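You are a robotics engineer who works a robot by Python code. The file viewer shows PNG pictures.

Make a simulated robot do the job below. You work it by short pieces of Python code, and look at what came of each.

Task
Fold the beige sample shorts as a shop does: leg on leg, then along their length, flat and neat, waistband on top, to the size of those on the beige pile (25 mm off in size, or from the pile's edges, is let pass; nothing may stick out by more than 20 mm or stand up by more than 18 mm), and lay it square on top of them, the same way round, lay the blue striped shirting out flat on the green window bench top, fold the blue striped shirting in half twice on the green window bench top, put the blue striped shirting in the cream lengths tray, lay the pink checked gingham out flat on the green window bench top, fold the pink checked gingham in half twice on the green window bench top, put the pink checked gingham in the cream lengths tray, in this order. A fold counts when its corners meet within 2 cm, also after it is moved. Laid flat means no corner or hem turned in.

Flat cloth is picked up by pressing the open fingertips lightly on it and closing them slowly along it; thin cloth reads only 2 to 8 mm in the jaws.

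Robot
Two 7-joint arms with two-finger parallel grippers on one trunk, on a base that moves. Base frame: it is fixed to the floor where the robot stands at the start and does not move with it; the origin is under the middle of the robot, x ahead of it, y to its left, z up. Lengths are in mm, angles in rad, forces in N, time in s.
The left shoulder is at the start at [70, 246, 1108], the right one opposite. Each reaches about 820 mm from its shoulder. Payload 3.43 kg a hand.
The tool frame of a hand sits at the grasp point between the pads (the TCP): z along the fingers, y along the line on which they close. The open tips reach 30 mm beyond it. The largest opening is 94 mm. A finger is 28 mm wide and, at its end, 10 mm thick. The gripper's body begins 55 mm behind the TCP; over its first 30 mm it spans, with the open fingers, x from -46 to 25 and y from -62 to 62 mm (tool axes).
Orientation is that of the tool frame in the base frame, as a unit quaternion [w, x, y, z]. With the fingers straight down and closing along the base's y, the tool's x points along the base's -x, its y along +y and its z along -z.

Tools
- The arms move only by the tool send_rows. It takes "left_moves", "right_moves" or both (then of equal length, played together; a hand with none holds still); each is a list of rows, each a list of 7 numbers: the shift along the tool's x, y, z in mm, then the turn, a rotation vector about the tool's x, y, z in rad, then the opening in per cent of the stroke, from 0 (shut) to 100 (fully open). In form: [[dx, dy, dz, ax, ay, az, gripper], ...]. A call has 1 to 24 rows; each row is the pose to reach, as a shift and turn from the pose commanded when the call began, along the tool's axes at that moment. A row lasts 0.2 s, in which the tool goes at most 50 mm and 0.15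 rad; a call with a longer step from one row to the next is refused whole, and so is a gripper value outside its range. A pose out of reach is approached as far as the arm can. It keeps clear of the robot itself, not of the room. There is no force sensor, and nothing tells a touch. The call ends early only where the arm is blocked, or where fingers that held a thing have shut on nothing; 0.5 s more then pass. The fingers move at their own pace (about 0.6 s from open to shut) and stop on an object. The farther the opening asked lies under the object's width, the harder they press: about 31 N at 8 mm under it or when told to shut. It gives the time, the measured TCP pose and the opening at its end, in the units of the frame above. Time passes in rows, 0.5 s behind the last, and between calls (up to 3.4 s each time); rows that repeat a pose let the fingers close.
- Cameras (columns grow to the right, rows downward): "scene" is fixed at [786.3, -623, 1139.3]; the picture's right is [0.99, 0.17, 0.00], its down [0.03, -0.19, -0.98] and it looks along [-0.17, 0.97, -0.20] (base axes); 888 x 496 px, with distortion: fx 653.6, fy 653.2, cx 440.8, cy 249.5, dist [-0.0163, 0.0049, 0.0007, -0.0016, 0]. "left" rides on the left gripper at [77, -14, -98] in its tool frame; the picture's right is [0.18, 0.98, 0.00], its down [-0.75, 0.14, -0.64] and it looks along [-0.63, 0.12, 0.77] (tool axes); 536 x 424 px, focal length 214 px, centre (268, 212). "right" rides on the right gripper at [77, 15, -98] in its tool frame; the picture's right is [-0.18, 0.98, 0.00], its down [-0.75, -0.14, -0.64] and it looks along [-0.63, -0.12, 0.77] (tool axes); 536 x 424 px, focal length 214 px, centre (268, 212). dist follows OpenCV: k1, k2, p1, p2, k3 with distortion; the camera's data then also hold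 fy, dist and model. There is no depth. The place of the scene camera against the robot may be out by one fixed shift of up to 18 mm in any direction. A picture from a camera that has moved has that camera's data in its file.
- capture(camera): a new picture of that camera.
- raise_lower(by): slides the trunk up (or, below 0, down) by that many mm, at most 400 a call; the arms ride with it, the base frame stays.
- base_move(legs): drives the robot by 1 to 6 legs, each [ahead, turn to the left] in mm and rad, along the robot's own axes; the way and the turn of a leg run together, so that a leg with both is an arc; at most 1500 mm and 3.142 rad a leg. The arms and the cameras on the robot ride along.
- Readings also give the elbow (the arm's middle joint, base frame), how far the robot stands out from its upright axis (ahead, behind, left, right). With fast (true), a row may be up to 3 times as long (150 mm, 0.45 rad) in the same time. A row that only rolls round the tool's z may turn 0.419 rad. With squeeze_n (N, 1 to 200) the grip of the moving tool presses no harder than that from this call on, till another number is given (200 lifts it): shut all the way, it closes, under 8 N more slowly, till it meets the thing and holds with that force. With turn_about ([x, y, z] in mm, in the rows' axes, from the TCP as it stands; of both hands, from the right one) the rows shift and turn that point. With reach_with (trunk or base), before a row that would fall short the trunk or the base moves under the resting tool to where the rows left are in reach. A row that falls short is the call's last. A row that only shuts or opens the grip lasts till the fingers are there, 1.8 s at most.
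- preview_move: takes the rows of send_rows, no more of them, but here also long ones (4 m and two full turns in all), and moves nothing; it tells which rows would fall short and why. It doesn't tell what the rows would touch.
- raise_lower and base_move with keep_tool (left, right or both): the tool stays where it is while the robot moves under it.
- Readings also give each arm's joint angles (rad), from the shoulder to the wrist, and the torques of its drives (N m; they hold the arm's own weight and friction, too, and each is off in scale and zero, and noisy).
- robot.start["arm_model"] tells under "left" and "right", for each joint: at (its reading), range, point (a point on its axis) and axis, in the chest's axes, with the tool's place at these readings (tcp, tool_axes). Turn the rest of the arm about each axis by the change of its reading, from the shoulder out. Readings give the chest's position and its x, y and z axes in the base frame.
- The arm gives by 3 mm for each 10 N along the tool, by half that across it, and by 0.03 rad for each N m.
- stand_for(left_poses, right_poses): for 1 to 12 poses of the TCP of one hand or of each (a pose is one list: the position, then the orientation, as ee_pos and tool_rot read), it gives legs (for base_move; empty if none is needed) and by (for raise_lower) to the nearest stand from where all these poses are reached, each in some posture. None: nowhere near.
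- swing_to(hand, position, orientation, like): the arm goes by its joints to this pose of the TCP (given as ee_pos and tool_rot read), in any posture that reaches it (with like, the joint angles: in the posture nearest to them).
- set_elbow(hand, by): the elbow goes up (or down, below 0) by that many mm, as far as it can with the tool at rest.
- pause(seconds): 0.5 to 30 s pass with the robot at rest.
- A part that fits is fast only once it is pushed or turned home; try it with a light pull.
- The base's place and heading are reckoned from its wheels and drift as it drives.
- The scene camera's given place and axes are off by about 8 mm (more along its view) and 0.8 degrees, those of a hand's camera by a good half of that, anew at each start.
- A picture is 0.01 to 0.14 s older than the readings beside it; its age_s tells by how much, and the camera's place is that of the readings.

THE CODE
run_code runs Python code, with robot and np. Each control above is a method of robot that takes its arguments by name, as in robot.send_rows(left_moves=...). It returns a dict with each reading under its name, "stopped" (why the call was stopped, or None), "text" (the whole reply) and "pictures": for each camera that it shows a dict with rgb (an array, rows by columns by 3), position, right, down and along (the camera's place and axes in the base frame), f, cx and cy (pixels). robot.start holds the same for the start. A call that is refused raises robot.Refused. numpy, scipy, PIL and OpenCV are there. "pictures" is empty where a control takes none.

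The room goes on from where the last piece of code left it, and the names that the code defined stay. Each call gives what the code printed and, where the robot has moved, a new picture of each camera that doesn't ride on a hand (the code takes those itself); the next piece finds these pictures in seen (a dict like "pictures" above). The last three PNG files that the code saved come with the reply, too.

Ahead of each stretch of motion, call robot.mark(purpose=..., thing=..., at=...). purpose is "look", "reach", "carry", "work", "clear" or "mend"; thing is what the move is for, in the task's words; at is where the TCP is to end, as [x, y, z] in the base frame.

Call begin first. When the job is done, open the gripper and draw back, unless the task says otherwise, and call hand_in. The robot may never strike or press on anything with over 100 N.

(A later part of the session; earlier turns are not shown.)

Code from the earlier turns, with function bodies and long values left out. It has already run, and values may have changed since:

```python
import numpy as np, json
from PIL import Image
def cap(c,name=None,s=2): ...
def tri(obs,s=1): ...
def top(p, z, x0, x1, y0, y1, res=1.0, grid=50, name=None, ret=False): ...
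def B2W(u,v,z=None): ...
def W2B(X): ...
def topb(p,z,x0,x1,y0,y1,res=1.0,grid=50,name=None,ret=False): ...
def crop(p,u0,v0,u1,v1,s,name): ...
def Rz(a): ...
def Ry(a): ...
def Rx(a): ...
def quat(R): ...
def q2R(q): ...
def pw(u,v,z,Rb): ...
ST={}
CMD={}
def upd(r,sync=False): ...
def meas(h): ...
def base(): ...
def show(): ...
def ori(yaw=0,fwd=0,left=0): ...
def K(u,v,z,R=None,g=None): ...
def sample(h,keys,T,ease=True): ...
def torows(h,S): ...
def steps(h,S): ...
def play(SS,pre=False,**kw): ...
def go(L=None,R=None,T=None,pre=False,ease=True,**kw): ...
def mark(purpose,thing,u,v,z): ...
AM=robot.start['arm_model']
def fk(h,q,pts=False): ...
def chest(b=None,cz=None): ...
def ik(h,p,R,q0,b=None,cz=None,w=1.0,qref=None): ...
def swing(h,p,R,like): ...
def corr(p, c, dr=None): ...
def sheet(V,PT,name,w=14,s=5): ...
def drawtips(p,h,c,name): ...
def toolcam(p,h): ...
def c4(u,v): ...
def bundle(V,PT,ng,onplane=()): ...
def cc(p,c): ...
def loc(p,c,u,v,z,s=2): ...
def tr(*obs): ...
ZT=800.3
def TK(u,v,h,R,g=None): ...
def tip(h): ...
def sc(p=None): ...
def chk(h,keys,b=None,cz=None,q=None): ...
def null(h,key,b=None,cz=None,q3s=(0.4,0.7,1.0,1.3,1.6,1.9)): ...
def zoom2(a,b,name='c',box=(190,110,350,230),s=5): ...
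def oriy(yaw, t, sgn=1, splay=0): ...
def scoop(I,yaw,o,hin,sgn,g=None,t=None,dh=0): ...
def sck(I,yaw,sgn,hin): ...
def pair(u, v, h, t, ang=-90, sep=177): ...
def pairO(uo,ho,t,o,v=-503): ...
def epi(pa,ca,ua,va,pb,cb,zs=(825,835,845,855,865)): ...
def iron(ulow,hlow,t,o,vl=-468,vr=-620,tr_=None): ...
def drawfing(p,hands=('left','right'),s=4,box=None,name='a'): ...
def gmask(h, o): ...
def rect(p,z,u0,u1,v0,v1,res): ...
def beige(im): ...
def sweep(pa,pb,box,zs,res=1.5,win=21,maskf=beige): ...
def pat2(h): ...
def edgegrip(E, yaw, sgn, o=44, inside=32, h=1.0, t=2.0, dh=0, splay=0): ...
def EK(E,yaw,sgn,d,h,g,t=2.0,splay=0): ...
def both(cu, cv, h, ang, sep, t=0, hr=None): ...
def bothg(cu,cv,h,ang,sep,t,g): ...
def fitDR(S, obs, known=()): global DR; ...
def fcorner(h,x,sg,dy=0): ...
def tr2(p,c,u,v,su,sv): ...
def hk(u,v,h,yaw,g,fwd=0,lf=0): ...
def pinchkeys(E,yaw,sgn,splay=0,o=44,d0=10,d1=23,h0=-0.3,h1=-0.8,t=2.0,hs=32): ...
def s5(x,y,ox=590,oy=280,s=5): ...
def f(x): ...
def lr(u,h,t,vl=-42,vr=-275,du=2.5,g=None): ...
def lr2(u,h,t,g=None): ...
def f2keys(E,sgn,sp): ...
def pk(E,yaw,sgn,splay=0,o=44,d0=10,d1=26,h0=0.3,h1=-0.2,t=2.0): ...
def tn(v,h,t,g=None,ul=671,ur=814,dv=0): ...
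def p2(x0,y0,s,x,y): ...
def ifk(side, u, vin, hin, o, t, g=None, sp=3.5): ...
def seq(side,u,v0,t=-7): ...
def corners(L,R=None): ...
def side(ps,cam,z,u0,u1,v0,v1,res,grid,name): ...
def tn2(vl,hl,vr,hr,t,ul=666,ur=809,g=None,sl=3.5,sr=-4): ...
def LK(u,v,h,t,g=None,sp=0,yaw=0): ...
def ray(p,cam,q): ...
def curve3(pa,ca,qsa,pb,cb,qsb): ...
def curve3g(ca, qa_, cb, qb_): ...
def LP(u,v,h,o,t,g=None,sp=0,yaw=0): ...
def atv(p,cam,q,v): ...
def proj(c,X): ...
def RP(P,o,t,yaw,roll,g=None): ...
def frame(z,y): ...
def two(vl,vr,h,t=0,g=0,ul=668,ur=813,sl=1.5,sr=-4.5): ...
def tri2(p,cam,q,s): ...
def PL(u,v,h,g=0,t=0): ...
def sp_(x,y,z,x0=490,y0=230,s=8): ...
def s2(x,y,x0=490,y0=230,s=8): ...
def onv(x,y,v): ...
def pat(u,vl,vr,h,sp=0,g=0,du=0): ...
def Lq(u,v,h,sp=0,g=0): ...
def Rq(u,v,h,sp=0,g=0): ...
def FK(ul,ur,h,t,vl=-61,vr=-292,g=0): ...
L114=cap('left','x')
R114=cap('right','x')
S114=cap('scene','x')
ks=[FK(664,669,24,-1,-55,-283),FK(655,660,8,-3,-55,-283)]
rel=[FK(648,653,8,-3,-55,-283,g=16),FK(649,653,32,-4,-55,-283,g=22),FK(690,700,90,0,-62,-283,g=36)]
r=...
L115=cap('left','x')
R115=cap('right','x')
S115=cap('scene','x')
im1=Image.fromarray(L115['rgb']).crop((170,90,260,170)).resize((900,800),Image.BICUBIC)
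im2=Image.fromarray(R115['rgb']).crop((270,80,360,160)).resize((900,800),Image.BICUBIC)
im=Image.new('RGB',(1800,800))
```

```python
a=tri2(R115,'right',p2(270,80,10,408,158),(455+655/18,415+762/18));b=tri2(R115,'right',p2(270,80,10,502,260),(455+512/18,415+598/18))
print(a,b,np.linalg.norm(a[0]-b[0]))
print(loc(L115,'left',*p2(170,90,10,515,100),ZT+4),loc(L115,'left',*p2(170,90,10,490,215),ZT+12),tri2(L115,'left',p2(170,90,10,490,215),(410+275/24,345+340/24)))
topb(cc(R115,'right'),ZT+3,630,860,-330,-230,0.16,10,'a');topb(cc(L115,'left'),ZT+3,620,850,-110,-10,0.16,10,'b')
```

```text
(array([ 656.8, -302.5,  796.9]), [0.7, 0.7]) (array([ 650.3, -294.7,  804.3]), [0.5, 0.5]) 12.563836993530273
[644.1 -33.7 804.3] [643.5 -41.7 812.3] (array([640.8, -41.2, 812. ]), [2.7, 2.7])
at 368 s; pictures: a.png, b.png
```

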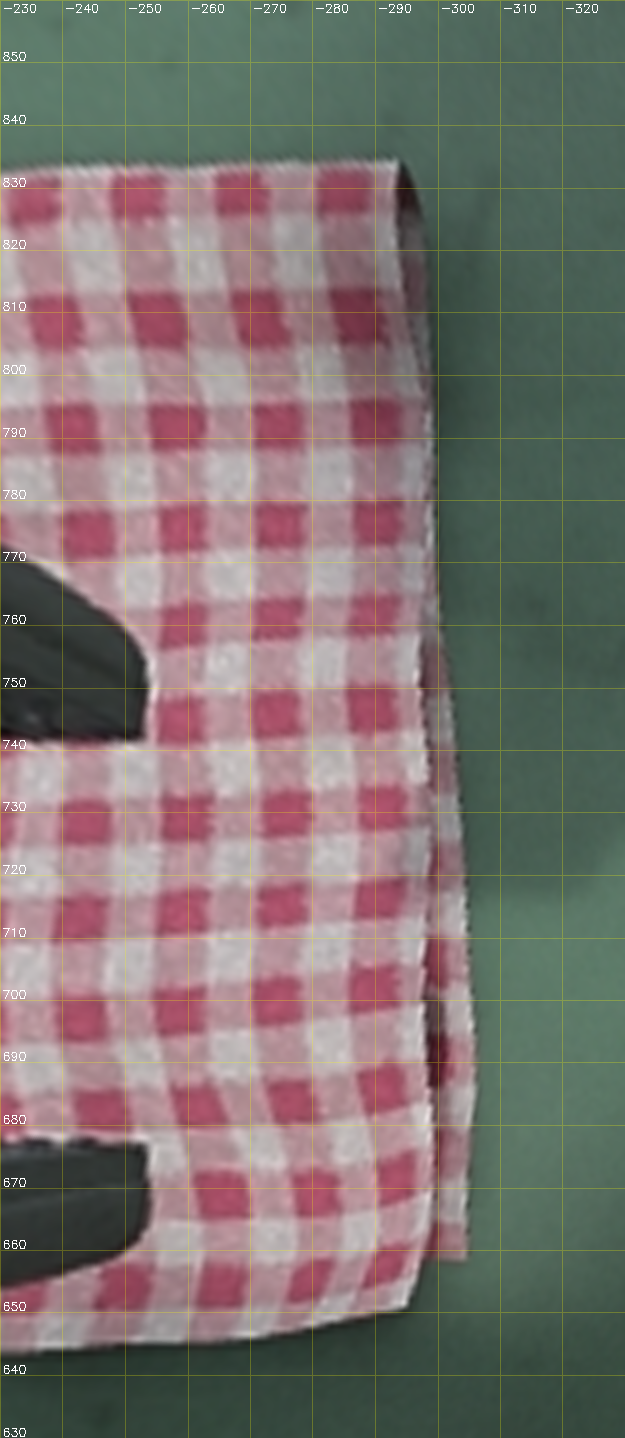

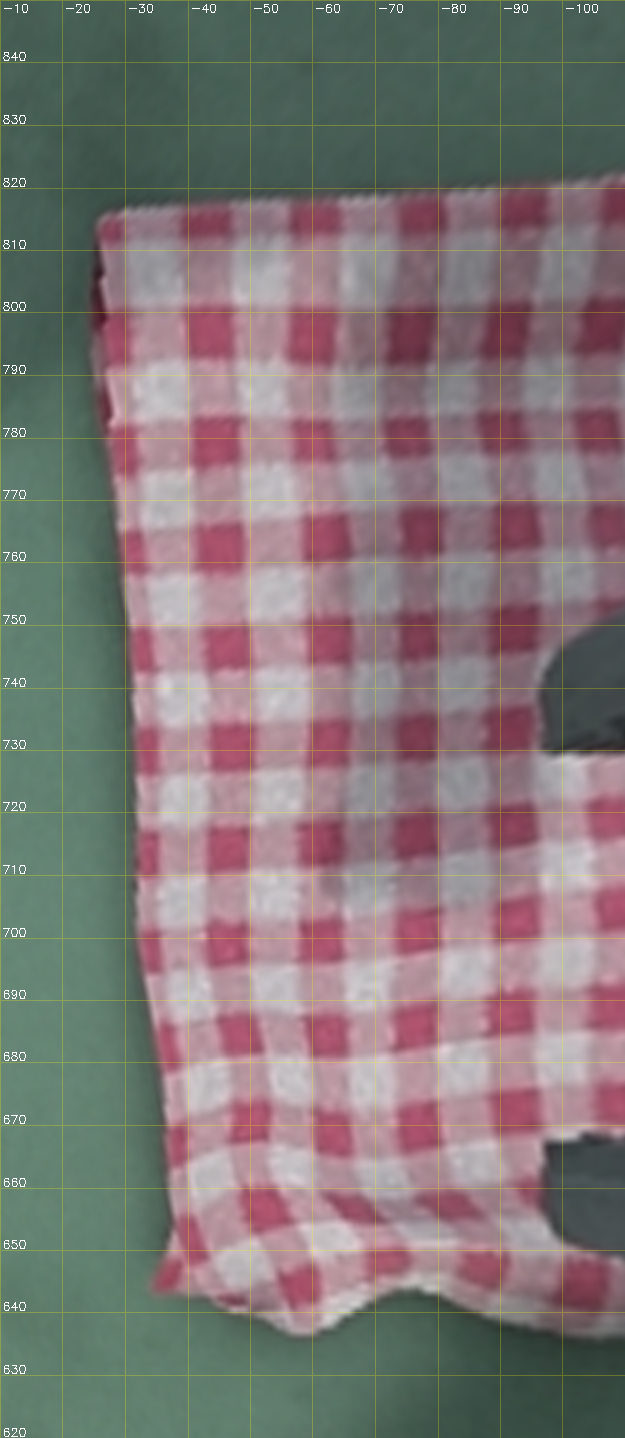

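```python
def E2(vin_l,vin_r,hin,o,t,g=None,ul=660,ur=803,sp=3):
    return ifk('L',ul,vin_l,hin,o,-t,g,sp),ifk('R',ur,vin_r,hin,o,-t,g,sp)
hov=E2(-55,-44,40,36,4)
ks=[hov,E2(-55,-44,2,36,4.2),E2(-55,-44,2,18,7),E2(-55,-44,2.5,3,8,0)]
for b,cz in [(None,None),(None,1170),((355,-193,6),None)]:
    print(b,cz)
    chk('left',[k[0] for k in ks],b=b,cz=cz,q=[1.3,1,1.5,2.4,-1.2,-1.8,2]);chk('right',[k[1] for k in ks],b=b,cz=cz,q=[2,-0.1,0.9,1.6,-0.7,-1.2,-1.5])
r=go(L=[k[0] for k in ks],R=[k[1] for k in ks],T=[12,3,3,3],pre=True)
```

```text
None None
left [658. -35. 869.] q [ 1.82  1.05  1.15  2.48 -1.23 -1.53  1.88] err 19.0 elbow [ 593.  289. 1133.]
left [658. -35. 831.] q [ 1.97  0.96  0.84  2.48 -1.42 -1.27  1.86] err 10.8 elbow [ 605.  275. 1158.]
left [658. -42. 831.] q [ 2.16  0.83  0.66  2.48 -1.44 -1.03  1.8 ] err 10.9 elbow [ 612.  254. 1200.]
left [658. -49. 832.] q [ 2.29  0.69  0.56  2.48 -1.43 -0.83  1.78] err 10.3 elbow [ 619.  223. 1239.]
right [805. -24. 869.] q [ 1.72 -0.37  1.2   0.95 -0.66 -1.67 -1.4 ] err 0.0 elbow [ 682. -310. 1133.]
right [805. -24. 831.] q [ 1.58 -0.37  1.25  0.91 -0.83 -1.69 -1.38] err 0.0 elbow [ 684. -310. 1096.]
right [805. -31. 831.] q [ 1.54 -0.37  1.3   0.9  -0.86 -1.79 -1.33] err 0.0 elbow [ 683. -310. 1088.]
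right [805. -38. 832.] q [ 1.55 -0.36  1.29  0.92 -0.85 -1.8  -1.32] err 0.0 elbow [ 685. -314. 1091.]
None 1170
left [658. -35. 869.] q [ 1.22  1.12  1.46  2.48 -1.56 -1.63  1.9 ] err 1.2 elbow [ 570.  299. 1115.]
left [658. -35. 831.] q [ 1.14  1.09  1.41  2.42 -1.71 -1.54  1.87] err 0.0 elbow [ 569.  296. 1099.]
left [658. -42. 831.] q [ 1.13  1.1   1.42  2.42 -1.72 -1.48  1.84] err 0.0 elbow [ 567.  297. 1098.]
left [658. -49. 832.] q [ 1.12  1.09  1.43  2.42 -1.73 -1.47  1.84] err 0.0 elbow [ 570.  294. 1097.]
right [805. -24. 869.] q [ 1.46 -0.37  1.31  0.87 -0.96 -1.7  -1.39] err 0.1 elbow [ 681. -309. 1134.]
right [805. -24. 831.] q [ 1.21 -0.37  1.57  0.8  -1.31 -1.83 -1.37] err 2.1 elbow [ 666. -308. 1078.]
right [805. -31. 831.] q [ 1.2  -0.37  1.57  0.8  -1.3  -1.89 -1.34] err 3.4 elbow [ 666. -308. 1077.]
right [805. -38. 832.] q [ 1.2  -0.37  1.57  0.8  -1.29 -1.92 -1.33] err 0.6 elbow [ 666. -308. 1077.]
(355, -193, 6) None
left [658. -35. 869.] q [ 1.36  0.98  1.59  2.47 -1.24 -1.79  1.94] err 0.0 elbow [ 556.  301. 1066.]
left [658. -35. 831.] q [ 1.27  0.98  1.54  2.43 -1.4  -1.73  1.9 ] err 0.0 elbow [ 553.  300. 1047.]
left [658. -42. 831.] q [ 1.25  0.98  1.56  2.43 -1.42 -1.67  1.87] err 0.0 elbow [ 550.  301. 1044.]
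left [658. -49. 832.] q [ 1.25  0.97  1.56  2.43 -1.43 -1.66  1.87] err 0.0 elbow [ 553.  298. 1043.]
right [805. -24. 869.] q [ 1.92 -0.27  0.97  1.14 -0.47 -1.45 -1.46] err 0.0 elbow [ 700. -302. 1180.]
right [805. -24. 831.] q [ 1.84 -0.3   0.93  1.11 -0.53 -1.4  -1.48] err 0.0 elbow [ 702. -294. 1158.]
right [805. -31. 831.] q [ 1.84 -0.32  0.91  1.1  -0.5  -1.45 -1.46] err 0.0 elbow [ 700. -291. 1159.]
right [805. -38. 832.] q [ 1.86 -0.31  0.91  1.12 -0.5  -1.46 -1.46] err 0.0 elbow [ 700. -294. 1162.]
rows 21 {'left': [16.751, 0.179], 'right': [31.998, 0.178]}
left hand would fall short: row 9, 10, 11, 12, 13, 14 (row 9: joint 4 at its end (1 is at the shoulder); short by 8.0 mm and 0.14 rad; another posture of the arm reaches the last pose; with reach_with the robot looks for a place from which the rows are in reach)
at 368 s; pictures: scene
```

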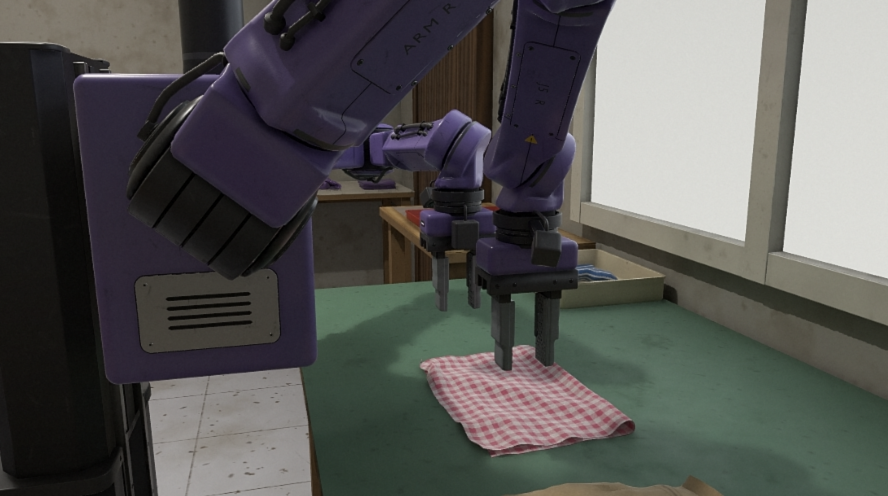

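```python
import inspect
print(base(), tip('left'), tip('right'))
print(CMD)
```

```text
[ 3.54774243e+02 -1.93382721e+02 -2.71181045e-01] [690.1 -62.   90.2] [ 699.7 -282.9   90.8]
{'left': [array([690. , -62. , 920.3]), array([[-3.33066907e-16,  1.00000000e+00,  9.40578885e-18],
       [ 1.00000000e+00,  3.33066907e-16,  4.07289020e-19],
       [ 4.07289020e-19,  9.40578885e-18, -1.00000000e+00]]), 38.297872340425535], 'right': [array([ 700. , -283. ,  920.3]), array([[-4.34663126e-35, -1.00000000e+00,  1.28731223e-17],
       [-1.00000000e+00, -4.34663126e-35, -6.75303343e-18],
       [ 6.75303343e-18, -1.28731223e-17, -1.00000000e+00]]), 38.297872340425535]}
at 368 s; pictures: none, as the robot has not moved
```

```python
L116=cap('left','L116');R116=cap('right','R116');S116=cap('scene','S116')
```

```text
at 368 s; pictures: L116.png, R116.png, S116.png
```

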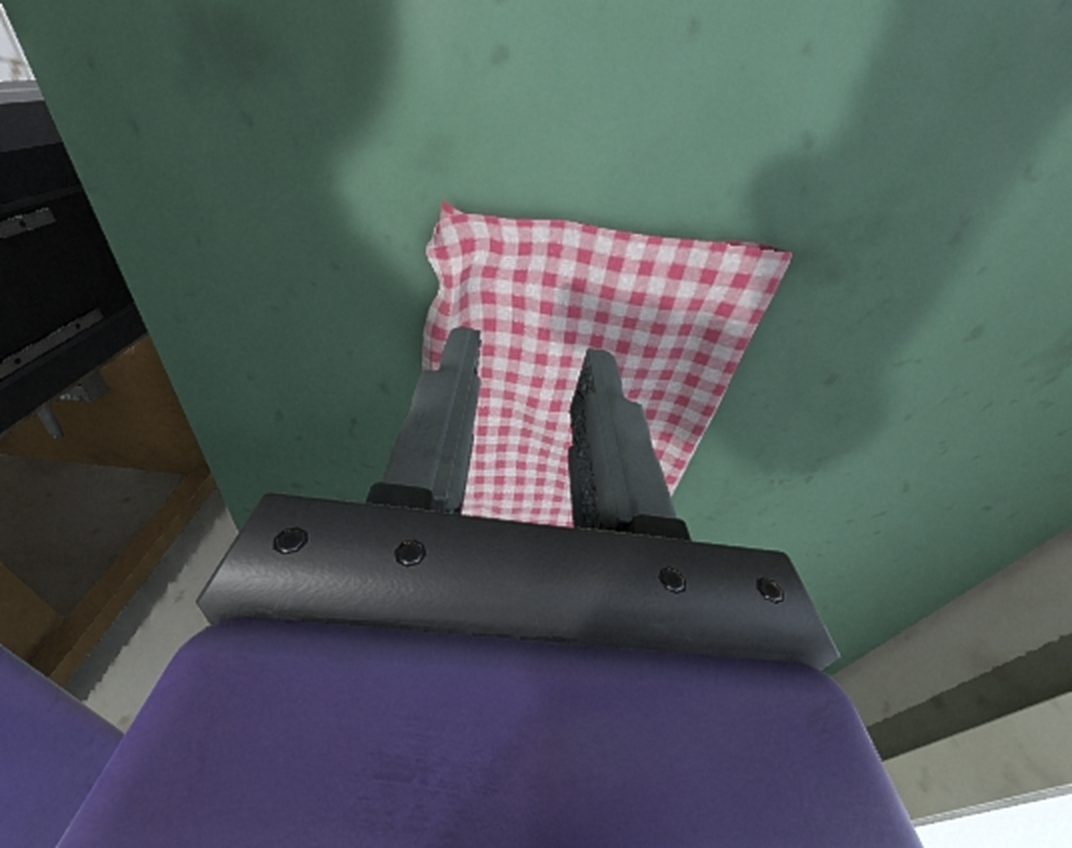

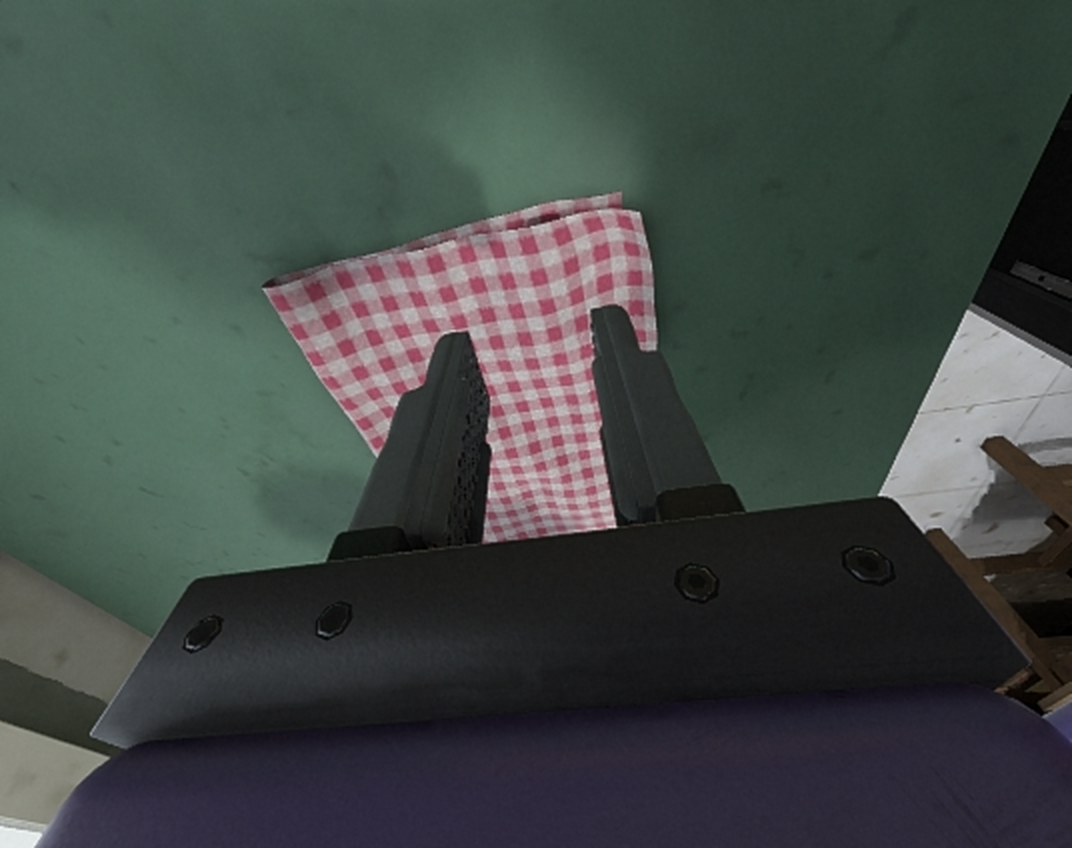

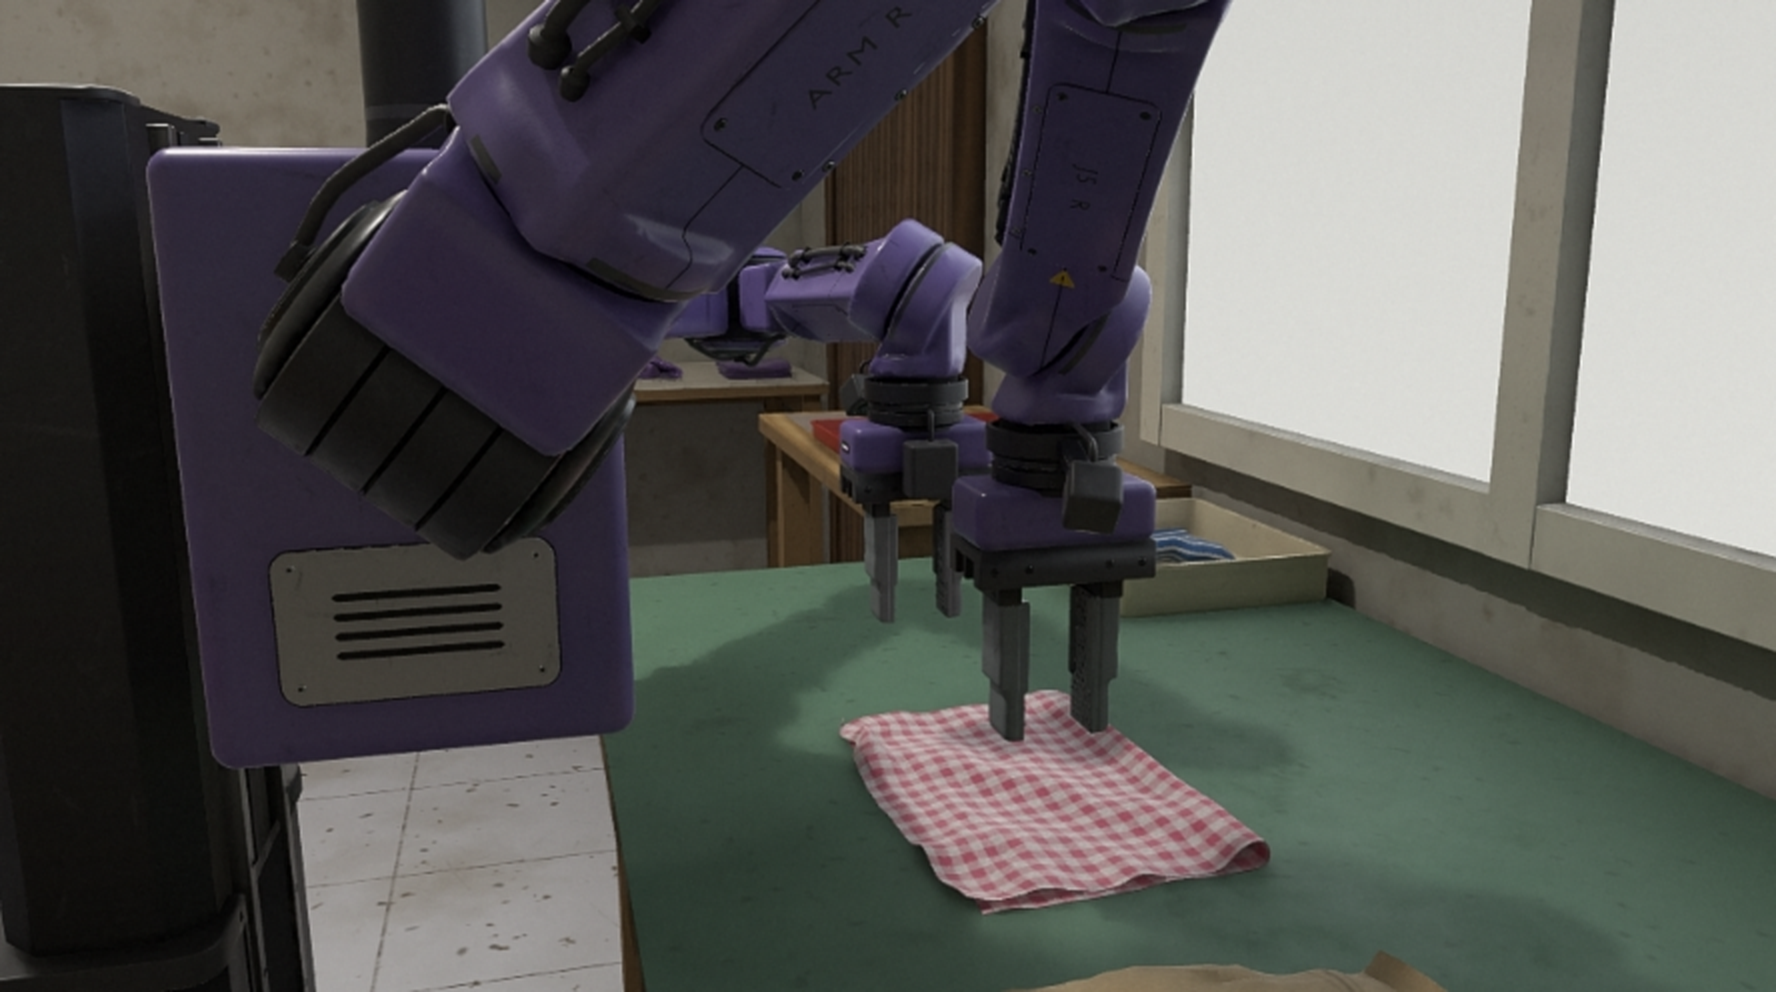

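```python
print(np.round(AM['left']['range'],2).tolist());print(np.round(AM['right']['range'],2).tolist())
keys=[E2(-55,-44,40,36,4),E2(-55,-44,2,36,4.2),E2(-55,-44,2.5,3,8,0),tn(-100,80,0,0,660,803),tn(-168,125,8,0,662,805),tn(-240,65,20,0,666,809),tn(-290,14,35,0,668,811),tn(-330,70,30,20,668,811)]
for a in (4,7,10):
    print('--- turn',a)
    chk('left',[k[0] for k in keys],b=(355,-193,a));chk('right',[k[1] for k in keys],b=(355,-193,a))
print(ST['left_joint angles'],ST['right_joint angles'])
print({k:v for k,v in ST.items() if k not in('text',)})
```

```text
[[-1.15, 2.97], [-0.4, 2.57], [-2.57, 2.57], [0.03, 2.51], [-2.86, 2.86], [-2.86, 2.86], [-3.0, 3.0]]
[[-1.15, 2.97], [-0.4, 2.57], [-2.57, 2.57], [0.03, 2.51], [-2.86, 2.86], [-2.86, 2.86], [-3.0, 3.0]]
--- turn 4
left [658. -35. 869.] q [ 1.49  1.02  1.47  2.48 -1.25 -1.71  1.93] err 3.2 elbow [ 567.  301. 1086.]
left [658. -35. 831.] q [ 1.39  1.02  1.42  2.46 -1.42 -1.64  1.9 ] err 0.0 elbow [ 564.  301. 1068.]
left [658. -49. 832.] q [ 1.37  1.01  1.44  2.46 -1.44 -1.57  1.88] err 0.0 elbow [ 565.  299. 1064.]
left [ 658. -100.  910.] q [ 1.7   0.68  1.45  2.39 -1.04 -1.78  2.19] err 0.0 elbow [ 637.  234. 1131.]
left [ 660. -172.  955.] q [ 1.89  0.3   1.47  2.14 -0.75 -1.89  2.34] err 0.0 elbow [ 675.  133. 1191.]
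left [ 664. -250.  893.] q [ 1.83 -0.15  1.33  1.75 -0.7  -1.96  2.4 ] err 0.0 elbow [ 686.    4. 1170.]
left [ 666. -307.  839.] q [ 1.32 -0.37  1.43  1.36 -0.52 -2.83  2.94] err 22.3 elbow [ 666.  -57. 1035.]
left [ 666. -345.  896.] q [ 1.41 -0.37  1.56  1.4  -0.46 -2.83  2.95] err 41.3 elbow [ 672.  -57. 1063.]
right [805. -24. 869.] q [ 1.78 -0.26  1.15  1.08 -0.64 -1.6  -1.37] err 0.0 elbow [ 704. -315. 1148.]
right [805. -24. 831.] q [ 1.7  -0.28  1.11  1.05 -0.7  -1.55 -1.39] err 0.0 elbow [ 703. -308. 1127.]
right [805. -38. 832.] q [ 1.72 -0.28  1.08  1.06 -0.67 -1.61 -1.36] err 0.0 elbow [ 703. -309. 1131.]
right [ 805. -100.  910.] q [ 1.91  0.08  1.19  1.48 -0.68 -1.53 -1.36] err 0.0 elbow [ 719. -409. 1189.]
right [ 807. -172.  955.] q [ 1.97  0.42  1.24  1.76 -0.7  -1.47 -1.44] err 0.0 elbow [ 705. -509. 1203.]
right [ 811. -250.  893.] q [ 1.81  0.8   1.21  1.95 -0.93 -1.23 -1.71] err 0.0 elbow [ 672. -606. 1146.]
right [ 813. -307.  839.] q [ 1.58  1.07  1.24  1.96 -0.91 -0.99 -2.19] err 0.0 elbow [ 621. -663. 1096.]
right [ 813. -345.  896.] q [ 1.74  1.18  1.26  2.02 -0.81 -1.24 -2.06] err 0.0 elbow [ 597. -680. 1117.]
--- turn 7
left [658. -35. 869.] q [ 1.44  0.95  1.52  2.45 -1.24 -1.74  1.92] err 0.0 elbow [ 556.  301. 1078.]
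left [658. -35. 831.] q [ 1.35  0.95  1.47  2.42 -1.4  -1.68  1.88] err 0.0 elbow [ 554.  299. 1058.]
left [658. -49. 832.] q [ 1.33  0.94  1.49  2.42 -1.42 -1.61  1.86] err 0.0 elbow [ 555.  298. 1054.]
left [ 658. -100.  910.] q [ 1.66  0.62  1.49  2.35 -1.03 -1.81  2.17] err 0.0 elbow [ 626.  234. 1123.]
left [ 660. -172.  955.] q [ 1.86  0.24  1.49  2.1  -0.75 -1.92  2.32] err 0.0 elbow [ 664.  134. 1184.]
left [ 664. -250.  893.] q [ 1.81 -0.2   1.35  1.71 -0.71 -1.99  2.38] err 0.0 elbow [ 674.    7. 1164.]
left [ 666. -307.  839.] q [ 1.29 -0.37  1.45  1.39 -0.57 -2.83  2.91] err 35.6 elbow [ 657.  -41. 1029.]
left [ 666. -345.  896.] q [ 1.4  -0.37  1.57  1.44 -0.51 -2.81  2.91] err 55.3 elbow [ 664.  -41. 1058.]
right [805. -24. 869.] q [ 1.8  -0.18  1.14  1.17 -0.66 -1.58 -1.33] err 0.0 elbow [ 718. -318. 1155.]
right [805. -24. 831.] q [ 1.73 -0.2   1.1   1.13 -0.72 -1.52 -1.36] err 0.0 elbow [ 719. -311. 1133.]
right [805. -38. 832.] q [ 1.74 -0.2   1.08  1.14 -0.68 -1.58 -1.33] err 0.0 elbow [ 718. -311. 1138.]
right [ 805. -100.  910.] q [ 1.92  0.15  1.17  1.55 -0.69 -1.51 -1.33] err 0.0 elbow [ 731. -411. 1193.]
right [ 807. -172.  955.] q [ 2.    0.5   1.22  1.81 -0.72 -1.46 -1.42] err 0.0 elbow [ 714. -512. 1205.]
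right [ 811. -250.  893.] q [ 1.84  0.88  1.18  2.01 -0.95 -1.22 -1.69] err 0.0 elbow [ 679. -609. 1148.]
right [ 813. -307.  839.] q [ 1.63  1.16  1.19  2.01 -0.92 -0.97 -2.19] err 0.0 elbow [ 625. -665. 1100.]
right [ 813. -345.  896.] q [ 1.77  1.27  1.22  2.07 -0.83 -1.24 -2.05] err 0.0 elbow [ 598. -682. 1116.]
--- turn 10
left [658. -35. 869.] q [ 1.45  0.88  1.51  2.4  -1.23 -1.74  1.9 ] err 0.0 elbow [ 549.  298. 1078.]
left [658. -35. 831.] q [ 1.36  0.87  1.46  2.37 -1.38 -1.68  1.86] err 0.0 elbow [ 546.  297. 1057.]
left [658. -49. 832.] q [ 1.34  0.87  1.49  2.37 -1.4  -1.62  1.84] err 0.0 elbow [ 547.  295. 1052.]
left [ 658. -100.  910.] q [ 1.66  0.56  1.49  2.3  -1.03 -1.81  2.14] err 0.0 elbow [ 615.  233. 1124.]
left [ 660. -172.  955.] q [ 1.86  0.19  1.5   2.06 -0.76 -1.91  2.28] err 0.0 elbow [ 651.  135. 1184.]
left [ 664. -250.  893.] q [ 1.82 -0.26  1.35  1.66 -0.71 -1.99  2.33] err 0.0 elbow [ 661.    8. 1164.]
left [ 666. -307.  839.] q [ 1.27 -0.37  1.46  1.42 -0.61 -2.83  2.87] err 48.6 elbow [ 647.  -26. 1024.]
left [ 666. -345.  896.] q [ 1.39 -0.37  1.57  1.47 -0.58 -2.75  2.83] err 69.1 elbow [ 655.  -25. 1058.]
right [805. -24. 869.] q [ 1.82 -0.1   1.13  1.25 -0.67 -1.55 -1.3 ] err 0.0 elbow [ 732. -320. 1161.]
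right [805. -24. 831.] q [ 1.75 -0.13  1.09  1.22 -0.73 -1.49 -1.32] err 0.0 elbow [ 733. -313. 1140.]
right [805. -38. 832.] q [ 1.76 -0.13  1.07  1.23 -0.7  -1.55 -1.3 ] err 0.0 elbow [ 733. -313. 1144.]
right [ 805. -100.  910.] q [ 1.94  0.22  1.15  1.61 -0.71 -1.49 -1.31] err 0.0 elbow [ 742. -413. 1197.]
right [ 807. -172.  955.] q [ 2.02  0.57  1.19  1.87 -0.73 -1.46 -1.39] err 0.0 elbow [ 723. -514. 1207.]
right [ 811. -250.  893.] q [ 1.88  0.97  1.14  2.06 -0.96 -1.22 -1.67] err 0.0 elbow [ 684. -612. 1148.]
right [ 813. -307.  839.] q [ 1.68  1.25  1.13  2.06 -0.94 -0.96 -2.19] err 0.0 elbow [ 628. -666. 1103.]
right [ 813. -345.  896.] q [ 1.82  1.37  1.18  2.11 -0.84 -1.25 -2.04] err 0.0 elbow [ 599. -683. 1113.]
[1.494, 0.925, 1.669, 2.381, -0.922, -1.99, 0.545] [2.449, 0.456, 0.815, 2.276, -0.752, -1.093, 0.058]
{'stopped': None, 'time': 368.5, 'left_ee_pos': [653.8, 229.3, 920.5], 'left_tool_rot': [0.002, 0.54, 0.841, 0.0], 'left_opening': 35.6, 'left_joint angles': [1.494, 0.925, 1.669, 2.381, -0.922, -1.99, 0.545], 'left_joint torques': [12.0, 0.34, 6.21, 0.01, -0.01, -0.08, 0.1], 'left_elbow': [456.0, 501.0, 1091.0], 'right_ee_pos': [754.1, 32.0, 921.1], 'right_tool_rot': [0.0, 0.841, -0.541, -0.001], 'right_opening': 35.6, 'right_joint angles': [2.449, 0.456, 0.815, 2.276, -0.752, -1.093, 0.058], 'right_joint torques': [16.11, 0.27, 3.66, -4.06, 0.05, -0.04, -0.02], 'right_elbow': [781.0, -246.0, 1298.0], 'trunk travel left (down, up)': [-685.0, 155.0], 'robot x, y, heading': [403.0, -29.2, 0.422], 'stands out': [400.0, 270.0, 520.0, 430.0], 'chest position': [400.7, -28.3, 1103.5], 'chest axes': [[0.9121, 0.4099, -0.0001], [-0.4099, 0.9121, -0.0001], [0.0, 0.0001, 1.0]], 'arm_model': {'left': {'at': [2.82394, -0.31905, -0.83933, 2.00573, 0.88628, -1.41354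, -0.57875], 'range': [[-1.15192, 2.96706], [-0.40143, 2.56563], [-2.56563, 2.56563], [0.03491, 2.51327], [-2.86234, 2.86234], [-2.86234, 2.86234], [-3.00197, 3.00197]], 'point': [[69.8, 177.1, 0.1], [69.8, 246.3, 0.1], [95.5, 219.0, 78.4], [176.6, 176.4, 261.7], [248.7, 259.5, 246.7], [366.2, 435.4, 162.9], [366.2, 435.3, 107.9]], 'axis': [[0.0, -1.0, 0.0], [-0.95, 0.0, 0.3122], [-0.2965, 0.3136, -0.9021], [-0.6415, 0.6343, 0.4313], [-0.5167, -0.773, 0.3682], [0.4732, -0.725, 0.5005], [0.0003, 0.0006, 1.0]], 'slides': [False, False, False, False, False, False, False], 'tcp': [366.2, 435.2, -27.1], 'tool_axes': [[-1.0, 0.0008, 0.0003], [0.0008, 1.0, -0.0006], [-0.0003, -0.0006, -1.0]]}, 'right': {'at': [2.65342, 0.21433, 1.09485, 1.80834, -0.08011, -1.57045, 1.64235], 'range': [[-1.15192, 2.96706], [-0.40143, 2.56563], [-2.56563, 2.56563], [0.03491, 2.51327], [-2.86234, 2.86234], [-2.86234, 2.86234], [-3.00197, 3.00197]], 'point': [[69.8, -177.1, 0.1], [69.8, -246.3, 0.1], [109.6, -264.8, 75.1], [217.0, -282.1, 248.6], [273.5, -186.5, 246.4], [358.0, 16.9, 189.7], [358.0, 17.0, 134.7]], 'axis': [[0.0, -1.0, 0.0], [0.8833, 0.0, -0.4688], [0.458, -0.2128, 0.8631], [-0.7394, 0.4477, 0.5028], [0.3718, 0.8942, -0.2495], [0.8631, 0.0606, -0.5014], [-0.0015, 0.0017, -1.0]], 'slides': [False, False, False, False, False, False, False], 'tcp': [357.8, 17.2, -0.3], 'tool_axes': [[-1.0, 0.0026, 0.0015], [0.0026, 1.0, 0.0017], [-0.0015, 0.0017, -1.0]]}}, "right joints allow a turn about the tool's z of": [4.014, -4.189], "left joints allow a turn about the tool's z of": [4.014, -2.618]}
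at 368 s; pictures: none, as the robot has not moved
```

```python
def margin(keys,b,cz):
    out=[]
    for j,h in enumerate(('left','right')):
        q=ST[h+'_joint angles'];E=[];M=[]
        rg=np.array(AM[h]['range'])
        for k in keys:
            p,R,g=k[j];q,e,el=ik(h,p,R,q,b,cz);E.append(e);M.append(min((q-rg[:,0]).min(),(rg[:,1]-q).min()))
        out.append((np.round(E).astype(int).tolist(),np.round(M,2).tolist()))
    return out
keys=[E2(-55,-44,30,36,4),E2(-55,-44,2,36,4.2),tn(-168,125,8,0,662,805),tn(-285,16,28,0,666,809),tn(-300,50,18,20,666,809)]
for u0 in (355,335,315):
  for a in (0,2,4):
    for cz in (1104,1170):
        print(u0,a,cz,margin(keys,(u0,-193,a),cz))
```

```text
355 0 1104 [([16, 10, 0, 0, 0], [0.03, 0.03, 0.32, 0.03, 0.15]), ([0, 0, 0, 0, 0], [0.03, 0.03, 0.75, 0.61, 0.59])]
355 0 1170 [([0, 0, 0, 0, 0], [0.04, 0.09, 0.31, 0.04, 0.15]), ([0, 0, 0, 0, 0], [0.03, 0.03, 0.76, 0.69, 0.64])]
355 2 1104 [([9, 2, 0, 0, 0], [0.03, 0.03, 0.34, 0.03, 0.14]), ([0, 0, 0, 0, 0], [0.08, 0.06, 0.77, 0.57, 0.55])]
355 2 1170 [([0, 0, 0, 0, 0], [0.07, 0.12, 0.34, 0.03, 0.14]), ([0, 0, 0, 0, 0], [0.03, 0.03, 0.78, 0.66, 0.6])]
355 4 1104 [([1, 0, 0, 0, 0], [0.03, 0.05, 0.37, 0.03, 0.12]), ([0, 0, 0, 0, 0], [0.14, 0.12, 0.76, 0.54, 0.51])]
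355 4 1170 [([0, 0, 0, 0, 0], [0.1, 0.15, 0.37, 0.03, 0.12]), ([0, 0, 0, 0, 0], [0.09, 0.06, 0.75, 0.62, 0.57])]
335 0 1104 [([0, 0, 0, 0, 0], [0.03, 0.05, 0.37, 0.05, 0.17]), ([0, 1, 0, 0, 0], [0.03, 0.03, 0.73, 0.68, 0.67])]
335 0 1170 [([0, 0, 0, 0, 0], [0.11, 0.15, 0.36, 0.04, 0.16]), ([4, 8, 0, 0, 0], [0.03, 0.03, 0.73, 0.68, 0.72])]
335 2 1104 [([0, 0, 0, 0, 0], [0.06, 0.08, 0.4, 0.03, 0.14]), ([0, 0, 0, 0, 0], [0.05, 0.03, 0.75, 0.65, 0.63])]
335 2 1170 [([0, 0, 0, 0, 0], [0.14, 0.18, 0.39, 0.03, 0.14]), ([0, 0, 0, 0, 0], [0.03, 0.03, 0.79, 0.74, 0.68])]
335 4 1104 [([0, 0, 0, 0, 0], [0.09, 0.12, 0.43, 0.03, 0.12]), ([0, 0, 0, 0, 0], [0.11, 0.09, 0.8, 0.62, 0.59])]
335 4 1170 [([0, 0, 0, 0, 0], [0.16, 0.21, 0.42, 0.03, 0.12]), ([0, 0, 0, 0, 0], [0.06, 0.03, 0.78, 0.7, 0.65])]
315 0 1104 [([0, 0, 0, 0, 0], [0.1, 0.12, 0.42, 0.05, 0.17]), ([6, 9, 0, 0, 0], [0.03, 0.03, 0.7, 0.67, 0.74])]
315 0 1170 [([0, 0, 0, 0, 0], [0.17, 0.21, 0.42, 0.05, 0.17]), ([12, 17, 0, 0, 0], [0.03, 0.03, 0.7, 0.68, 0.75])]
315 2 1104 [([0, 0, 0, 0, 0], [0.13, 0.15, 0.45, 0.03, 0.14]), ([0, 0, 0, 0, 0], [0.03, 0.03, 0.77, 0.74, 0.72])]
315 2 1170 [([0, 0, 0, 0, 0], [0.2, 0.24, 0.45, 0.03, 0.14]), ([3, 7, 0, 0, 0], [0.03, 0.03, 0.76, 0.69, 0.75])]
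315 4 1104 [([0, 0, 0, 0, 0], [0.16, 0.18, 0.49, 0.03, 0.12]), ([0, 0, 0, 0, 0], [0.08, 0.05, 0.78, 0.7, 0.68])]
315 4 1170 [([0, 0, 0, 0, 0], [0.23, 0.27, 0.48, 0.03, 0.12]), ([0, 0, 0, 0, 0], [0.03, 0.03, 0.81, 0.79, 0.73])]
at 368 s; pictures: none, as the robot has not moved
```

```python
mark('reach','pink checked gingham',660,-37,ZT+70)
r=robot.base_move(legs=[[-20,0.07]]);upd(r,True);print(r['stopped'],base(),tip('left'),tip('right'),ST['chest position'])
for h in CMD: CMD[h][2]=36/94*100
a=E2(-55,-44,36,36,4);b=E2(-55,-44,2,36,4.2)
k0=(TK(668,-42,80,oriy(-45,-1,1,1.5),36),TK(765,-160,85,oriy(-45,-1,-1,-1.5),36))
k1=(TK(661,-38,55,oriy(-8,-3,1,3),36),TK(803,-55,60,oriy(-8,-3,-1,-3),36))
r=go([k0[0],k1[0],a[0],b[0]],[k0[1],k1[1],a[1],b[1]],[7,6,4,3],pre=True)
L117=cap('left','L117');R117=cap('right','R117')
```

```text
None [ 333.98523531 -189.09352869    3.68222774] [660.2 -38.2  90.2] [ 685.5 -258.6   90.5] [382.5, -36.9, 1103.5]
rows 20 {'left': [13.808, 0.126], 'right': [22.352, 0.125]}
every row is in reach
at 370 s; pictures: scene, L117.png, R117.png
```

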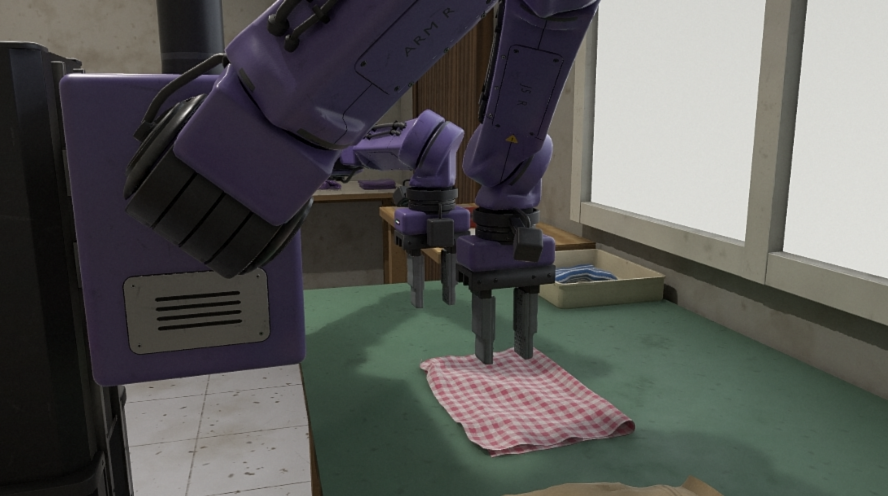

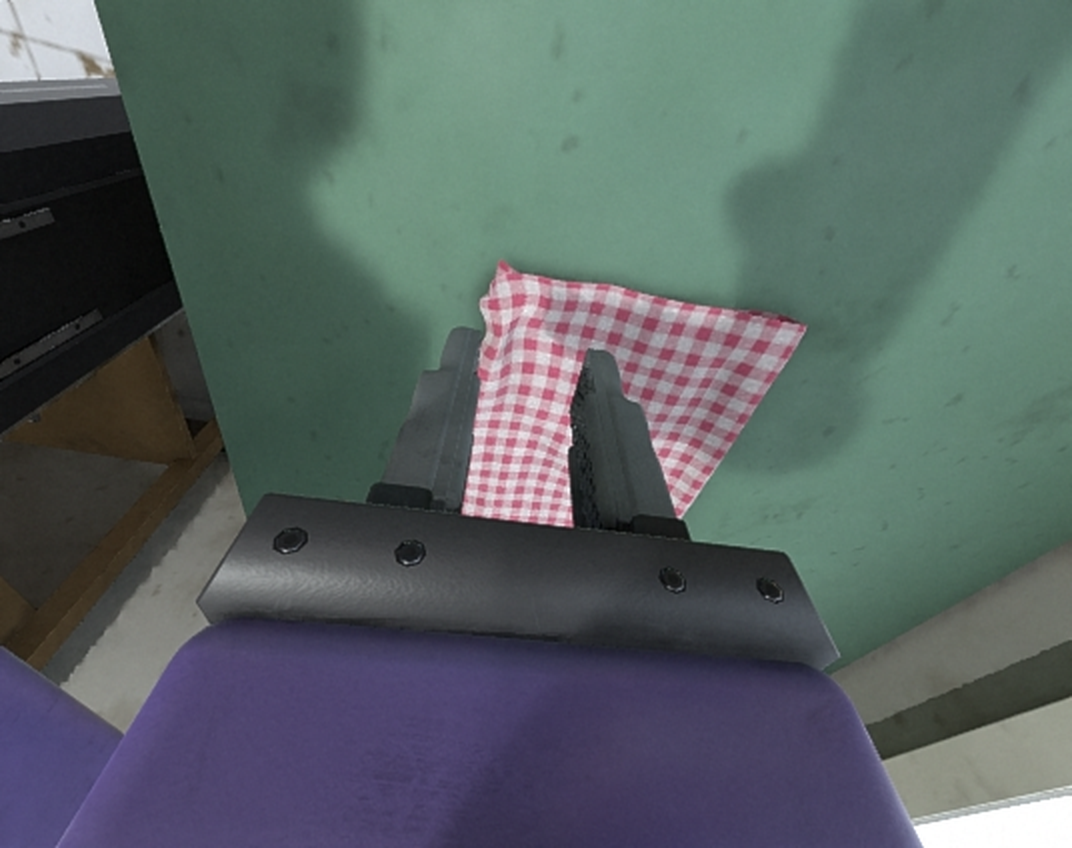

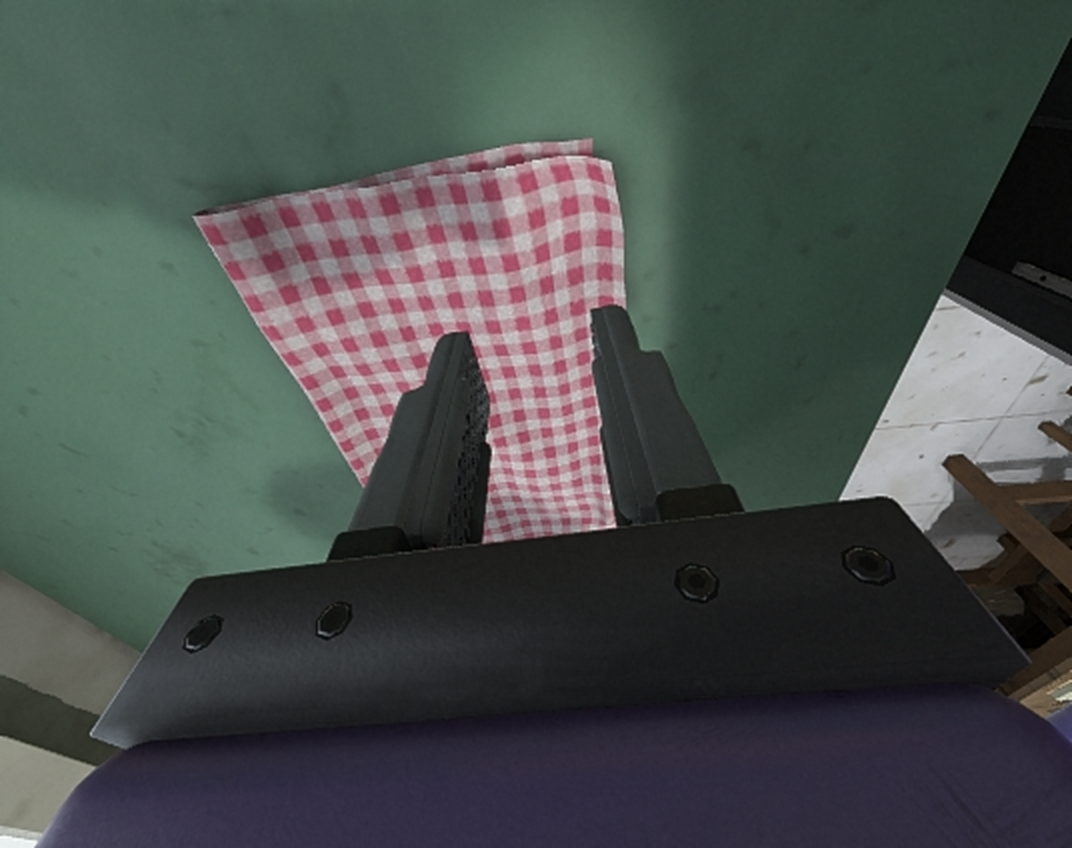

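```python
print('NL',loc(L116,'left',445,202,ZT+3),loc(L117,'left',501,261,ZT+3))
print('loopL',loc(L116,'left',791,253,ZT+8),loc(L117,'left',806,325,ZT+8))
print('NR',loc(R116,'right',621,192,ZT+1),loc(R117,'right',591,138,ZT+1))
print('FR',loc(R116,'right',641,212,ZT+8),loc(R117,'right',611,162,ZT+8))
print('loopR',loc(R116,'right',262,288,ZT+10),loc(R117,'right',193,215,ZT+10))
for nm,a_,b_,c in [('NL',(L116,445,202),(L117,501,261),'left'),('loopL',(L116,791,253),(L117,806,325),'left'),('NR',(R116,621,192),(R117,591,138),'right'),('FR',(R116,641,212),(R117,611,162),'right'),('loopR',(R116,262,288),(R117,193,215),'right')]:
    X,res=tri([(cc(a_[0],c),a_[1],a_[2]),(cc(b_[0],c),b_[1],b_[2])],2);print(nm,W2B(X).round(1),res)
topb(cc(L117,'left'),ZT+4,600,880,-200,20,3,20,'tL')
topb(cc(R117,'right'),ZT+4,600,880,-340,-120,3,20,'tR')
```

```text
NL [644.9 -34.7 803.3] [643.7 -33.9 803.3]
loopL [811.7 -24.7 808.3] [811.1 -23.5 808.3]
NR [ 658.3 -303.7  801.3] [ 658.2 -303.4  801.3]
FR [ 651.2 -296.   808.3] [ 651.1 -295.2  808.3]
loopR [ 829.1 -295.6  810.3] [ 828.  -295.9  810.3]
NL [643.8 -36.5 796.1] [0.0, 0.0]
loopL [816.2 -25.9 801.7] [0.3, 0.3]
NR [ 657.9 -303.1  798.4] [0.0, 0.0]
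FR [ 650.2 -294.2  802. ] [0.1, 0.1]
loopR [ 828.9 -295.6  809.8] [0.4, 0.4]
at 370 s; pictures: tL.png, tR.png
```

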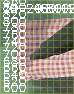

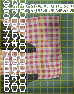

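```python
a=E2(-54,-43,30,36,4)
k0=(TK(660,-38,78,oriy(-45,-1,1,1.5),36),TK(772,-155,84,oriy(-45,-1,-1,-1.5),36))
k1=(TK(660,-36,52,oriy(-8,-3,1,3),36),TK(803,-52,56,oriy(-8,-3,-1,-3),36))
Ls=sample('left',[k0[0],k1[0],a[0]],[7,6,4]);Rs=sample('right',[k0[1],k1[1],a[1]],[7,6,4])
print([round(np.linalg.norm(l[0]-r_[0])) for l,r_ in zip(Ls,Rs)])
r=go([k0[0],k1[0],a[0]],[k0[1],k1[1],a[1]],[7,6,4],pre=True)
if 'short' not in r['text']:
    mark('reach','pink checked gingham',660,-36,ZT+60)
    r=go([k0[0],k1[0],a[0]],[k0[1],k1[1],a[1]],[7,6,4])
    L118=cap('left','L118');R118=cap('right','R118');S118=cap('scene','S118')
```

```text
[213, 203, 193, 184, 176, 170, 164, 157, 152, 149, 148, 147, 147, 146, 146, 146, 147]
rows 17 {'left': [6.964, 0.126], 'right': [21.998, 0.125]}
every row is in reach
rows 17 {'left': [6.964, 0.126], 'right': [21.998, 0.125]}
t 374.2 stopped None base [ 334.  -189.1    3.7] chest z 1103.4
left [658.5 -34.4 858.5] err [ 0.1 -0.5 -0.4] rot err [ 0.2  0.2 -0.2] open 35.6 q [1.48, 1.0, 1.46, 2.42, -1.27, -1.69, 1.88] elbow [ 552.  297. 1083.]
right [804.5 -23.1 858.1] err [-0.1 -0.2 -0.8] rot err [-0.1  0.1 -0.1] open 35.6 q [1.69, -0.28, 1.19, 0.96, -0.7, -1.67, -1.4] elbow [ 681. -309. 1125.]
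at 374 s; pictures: scene, L118.png, R118.png, S118.png
```

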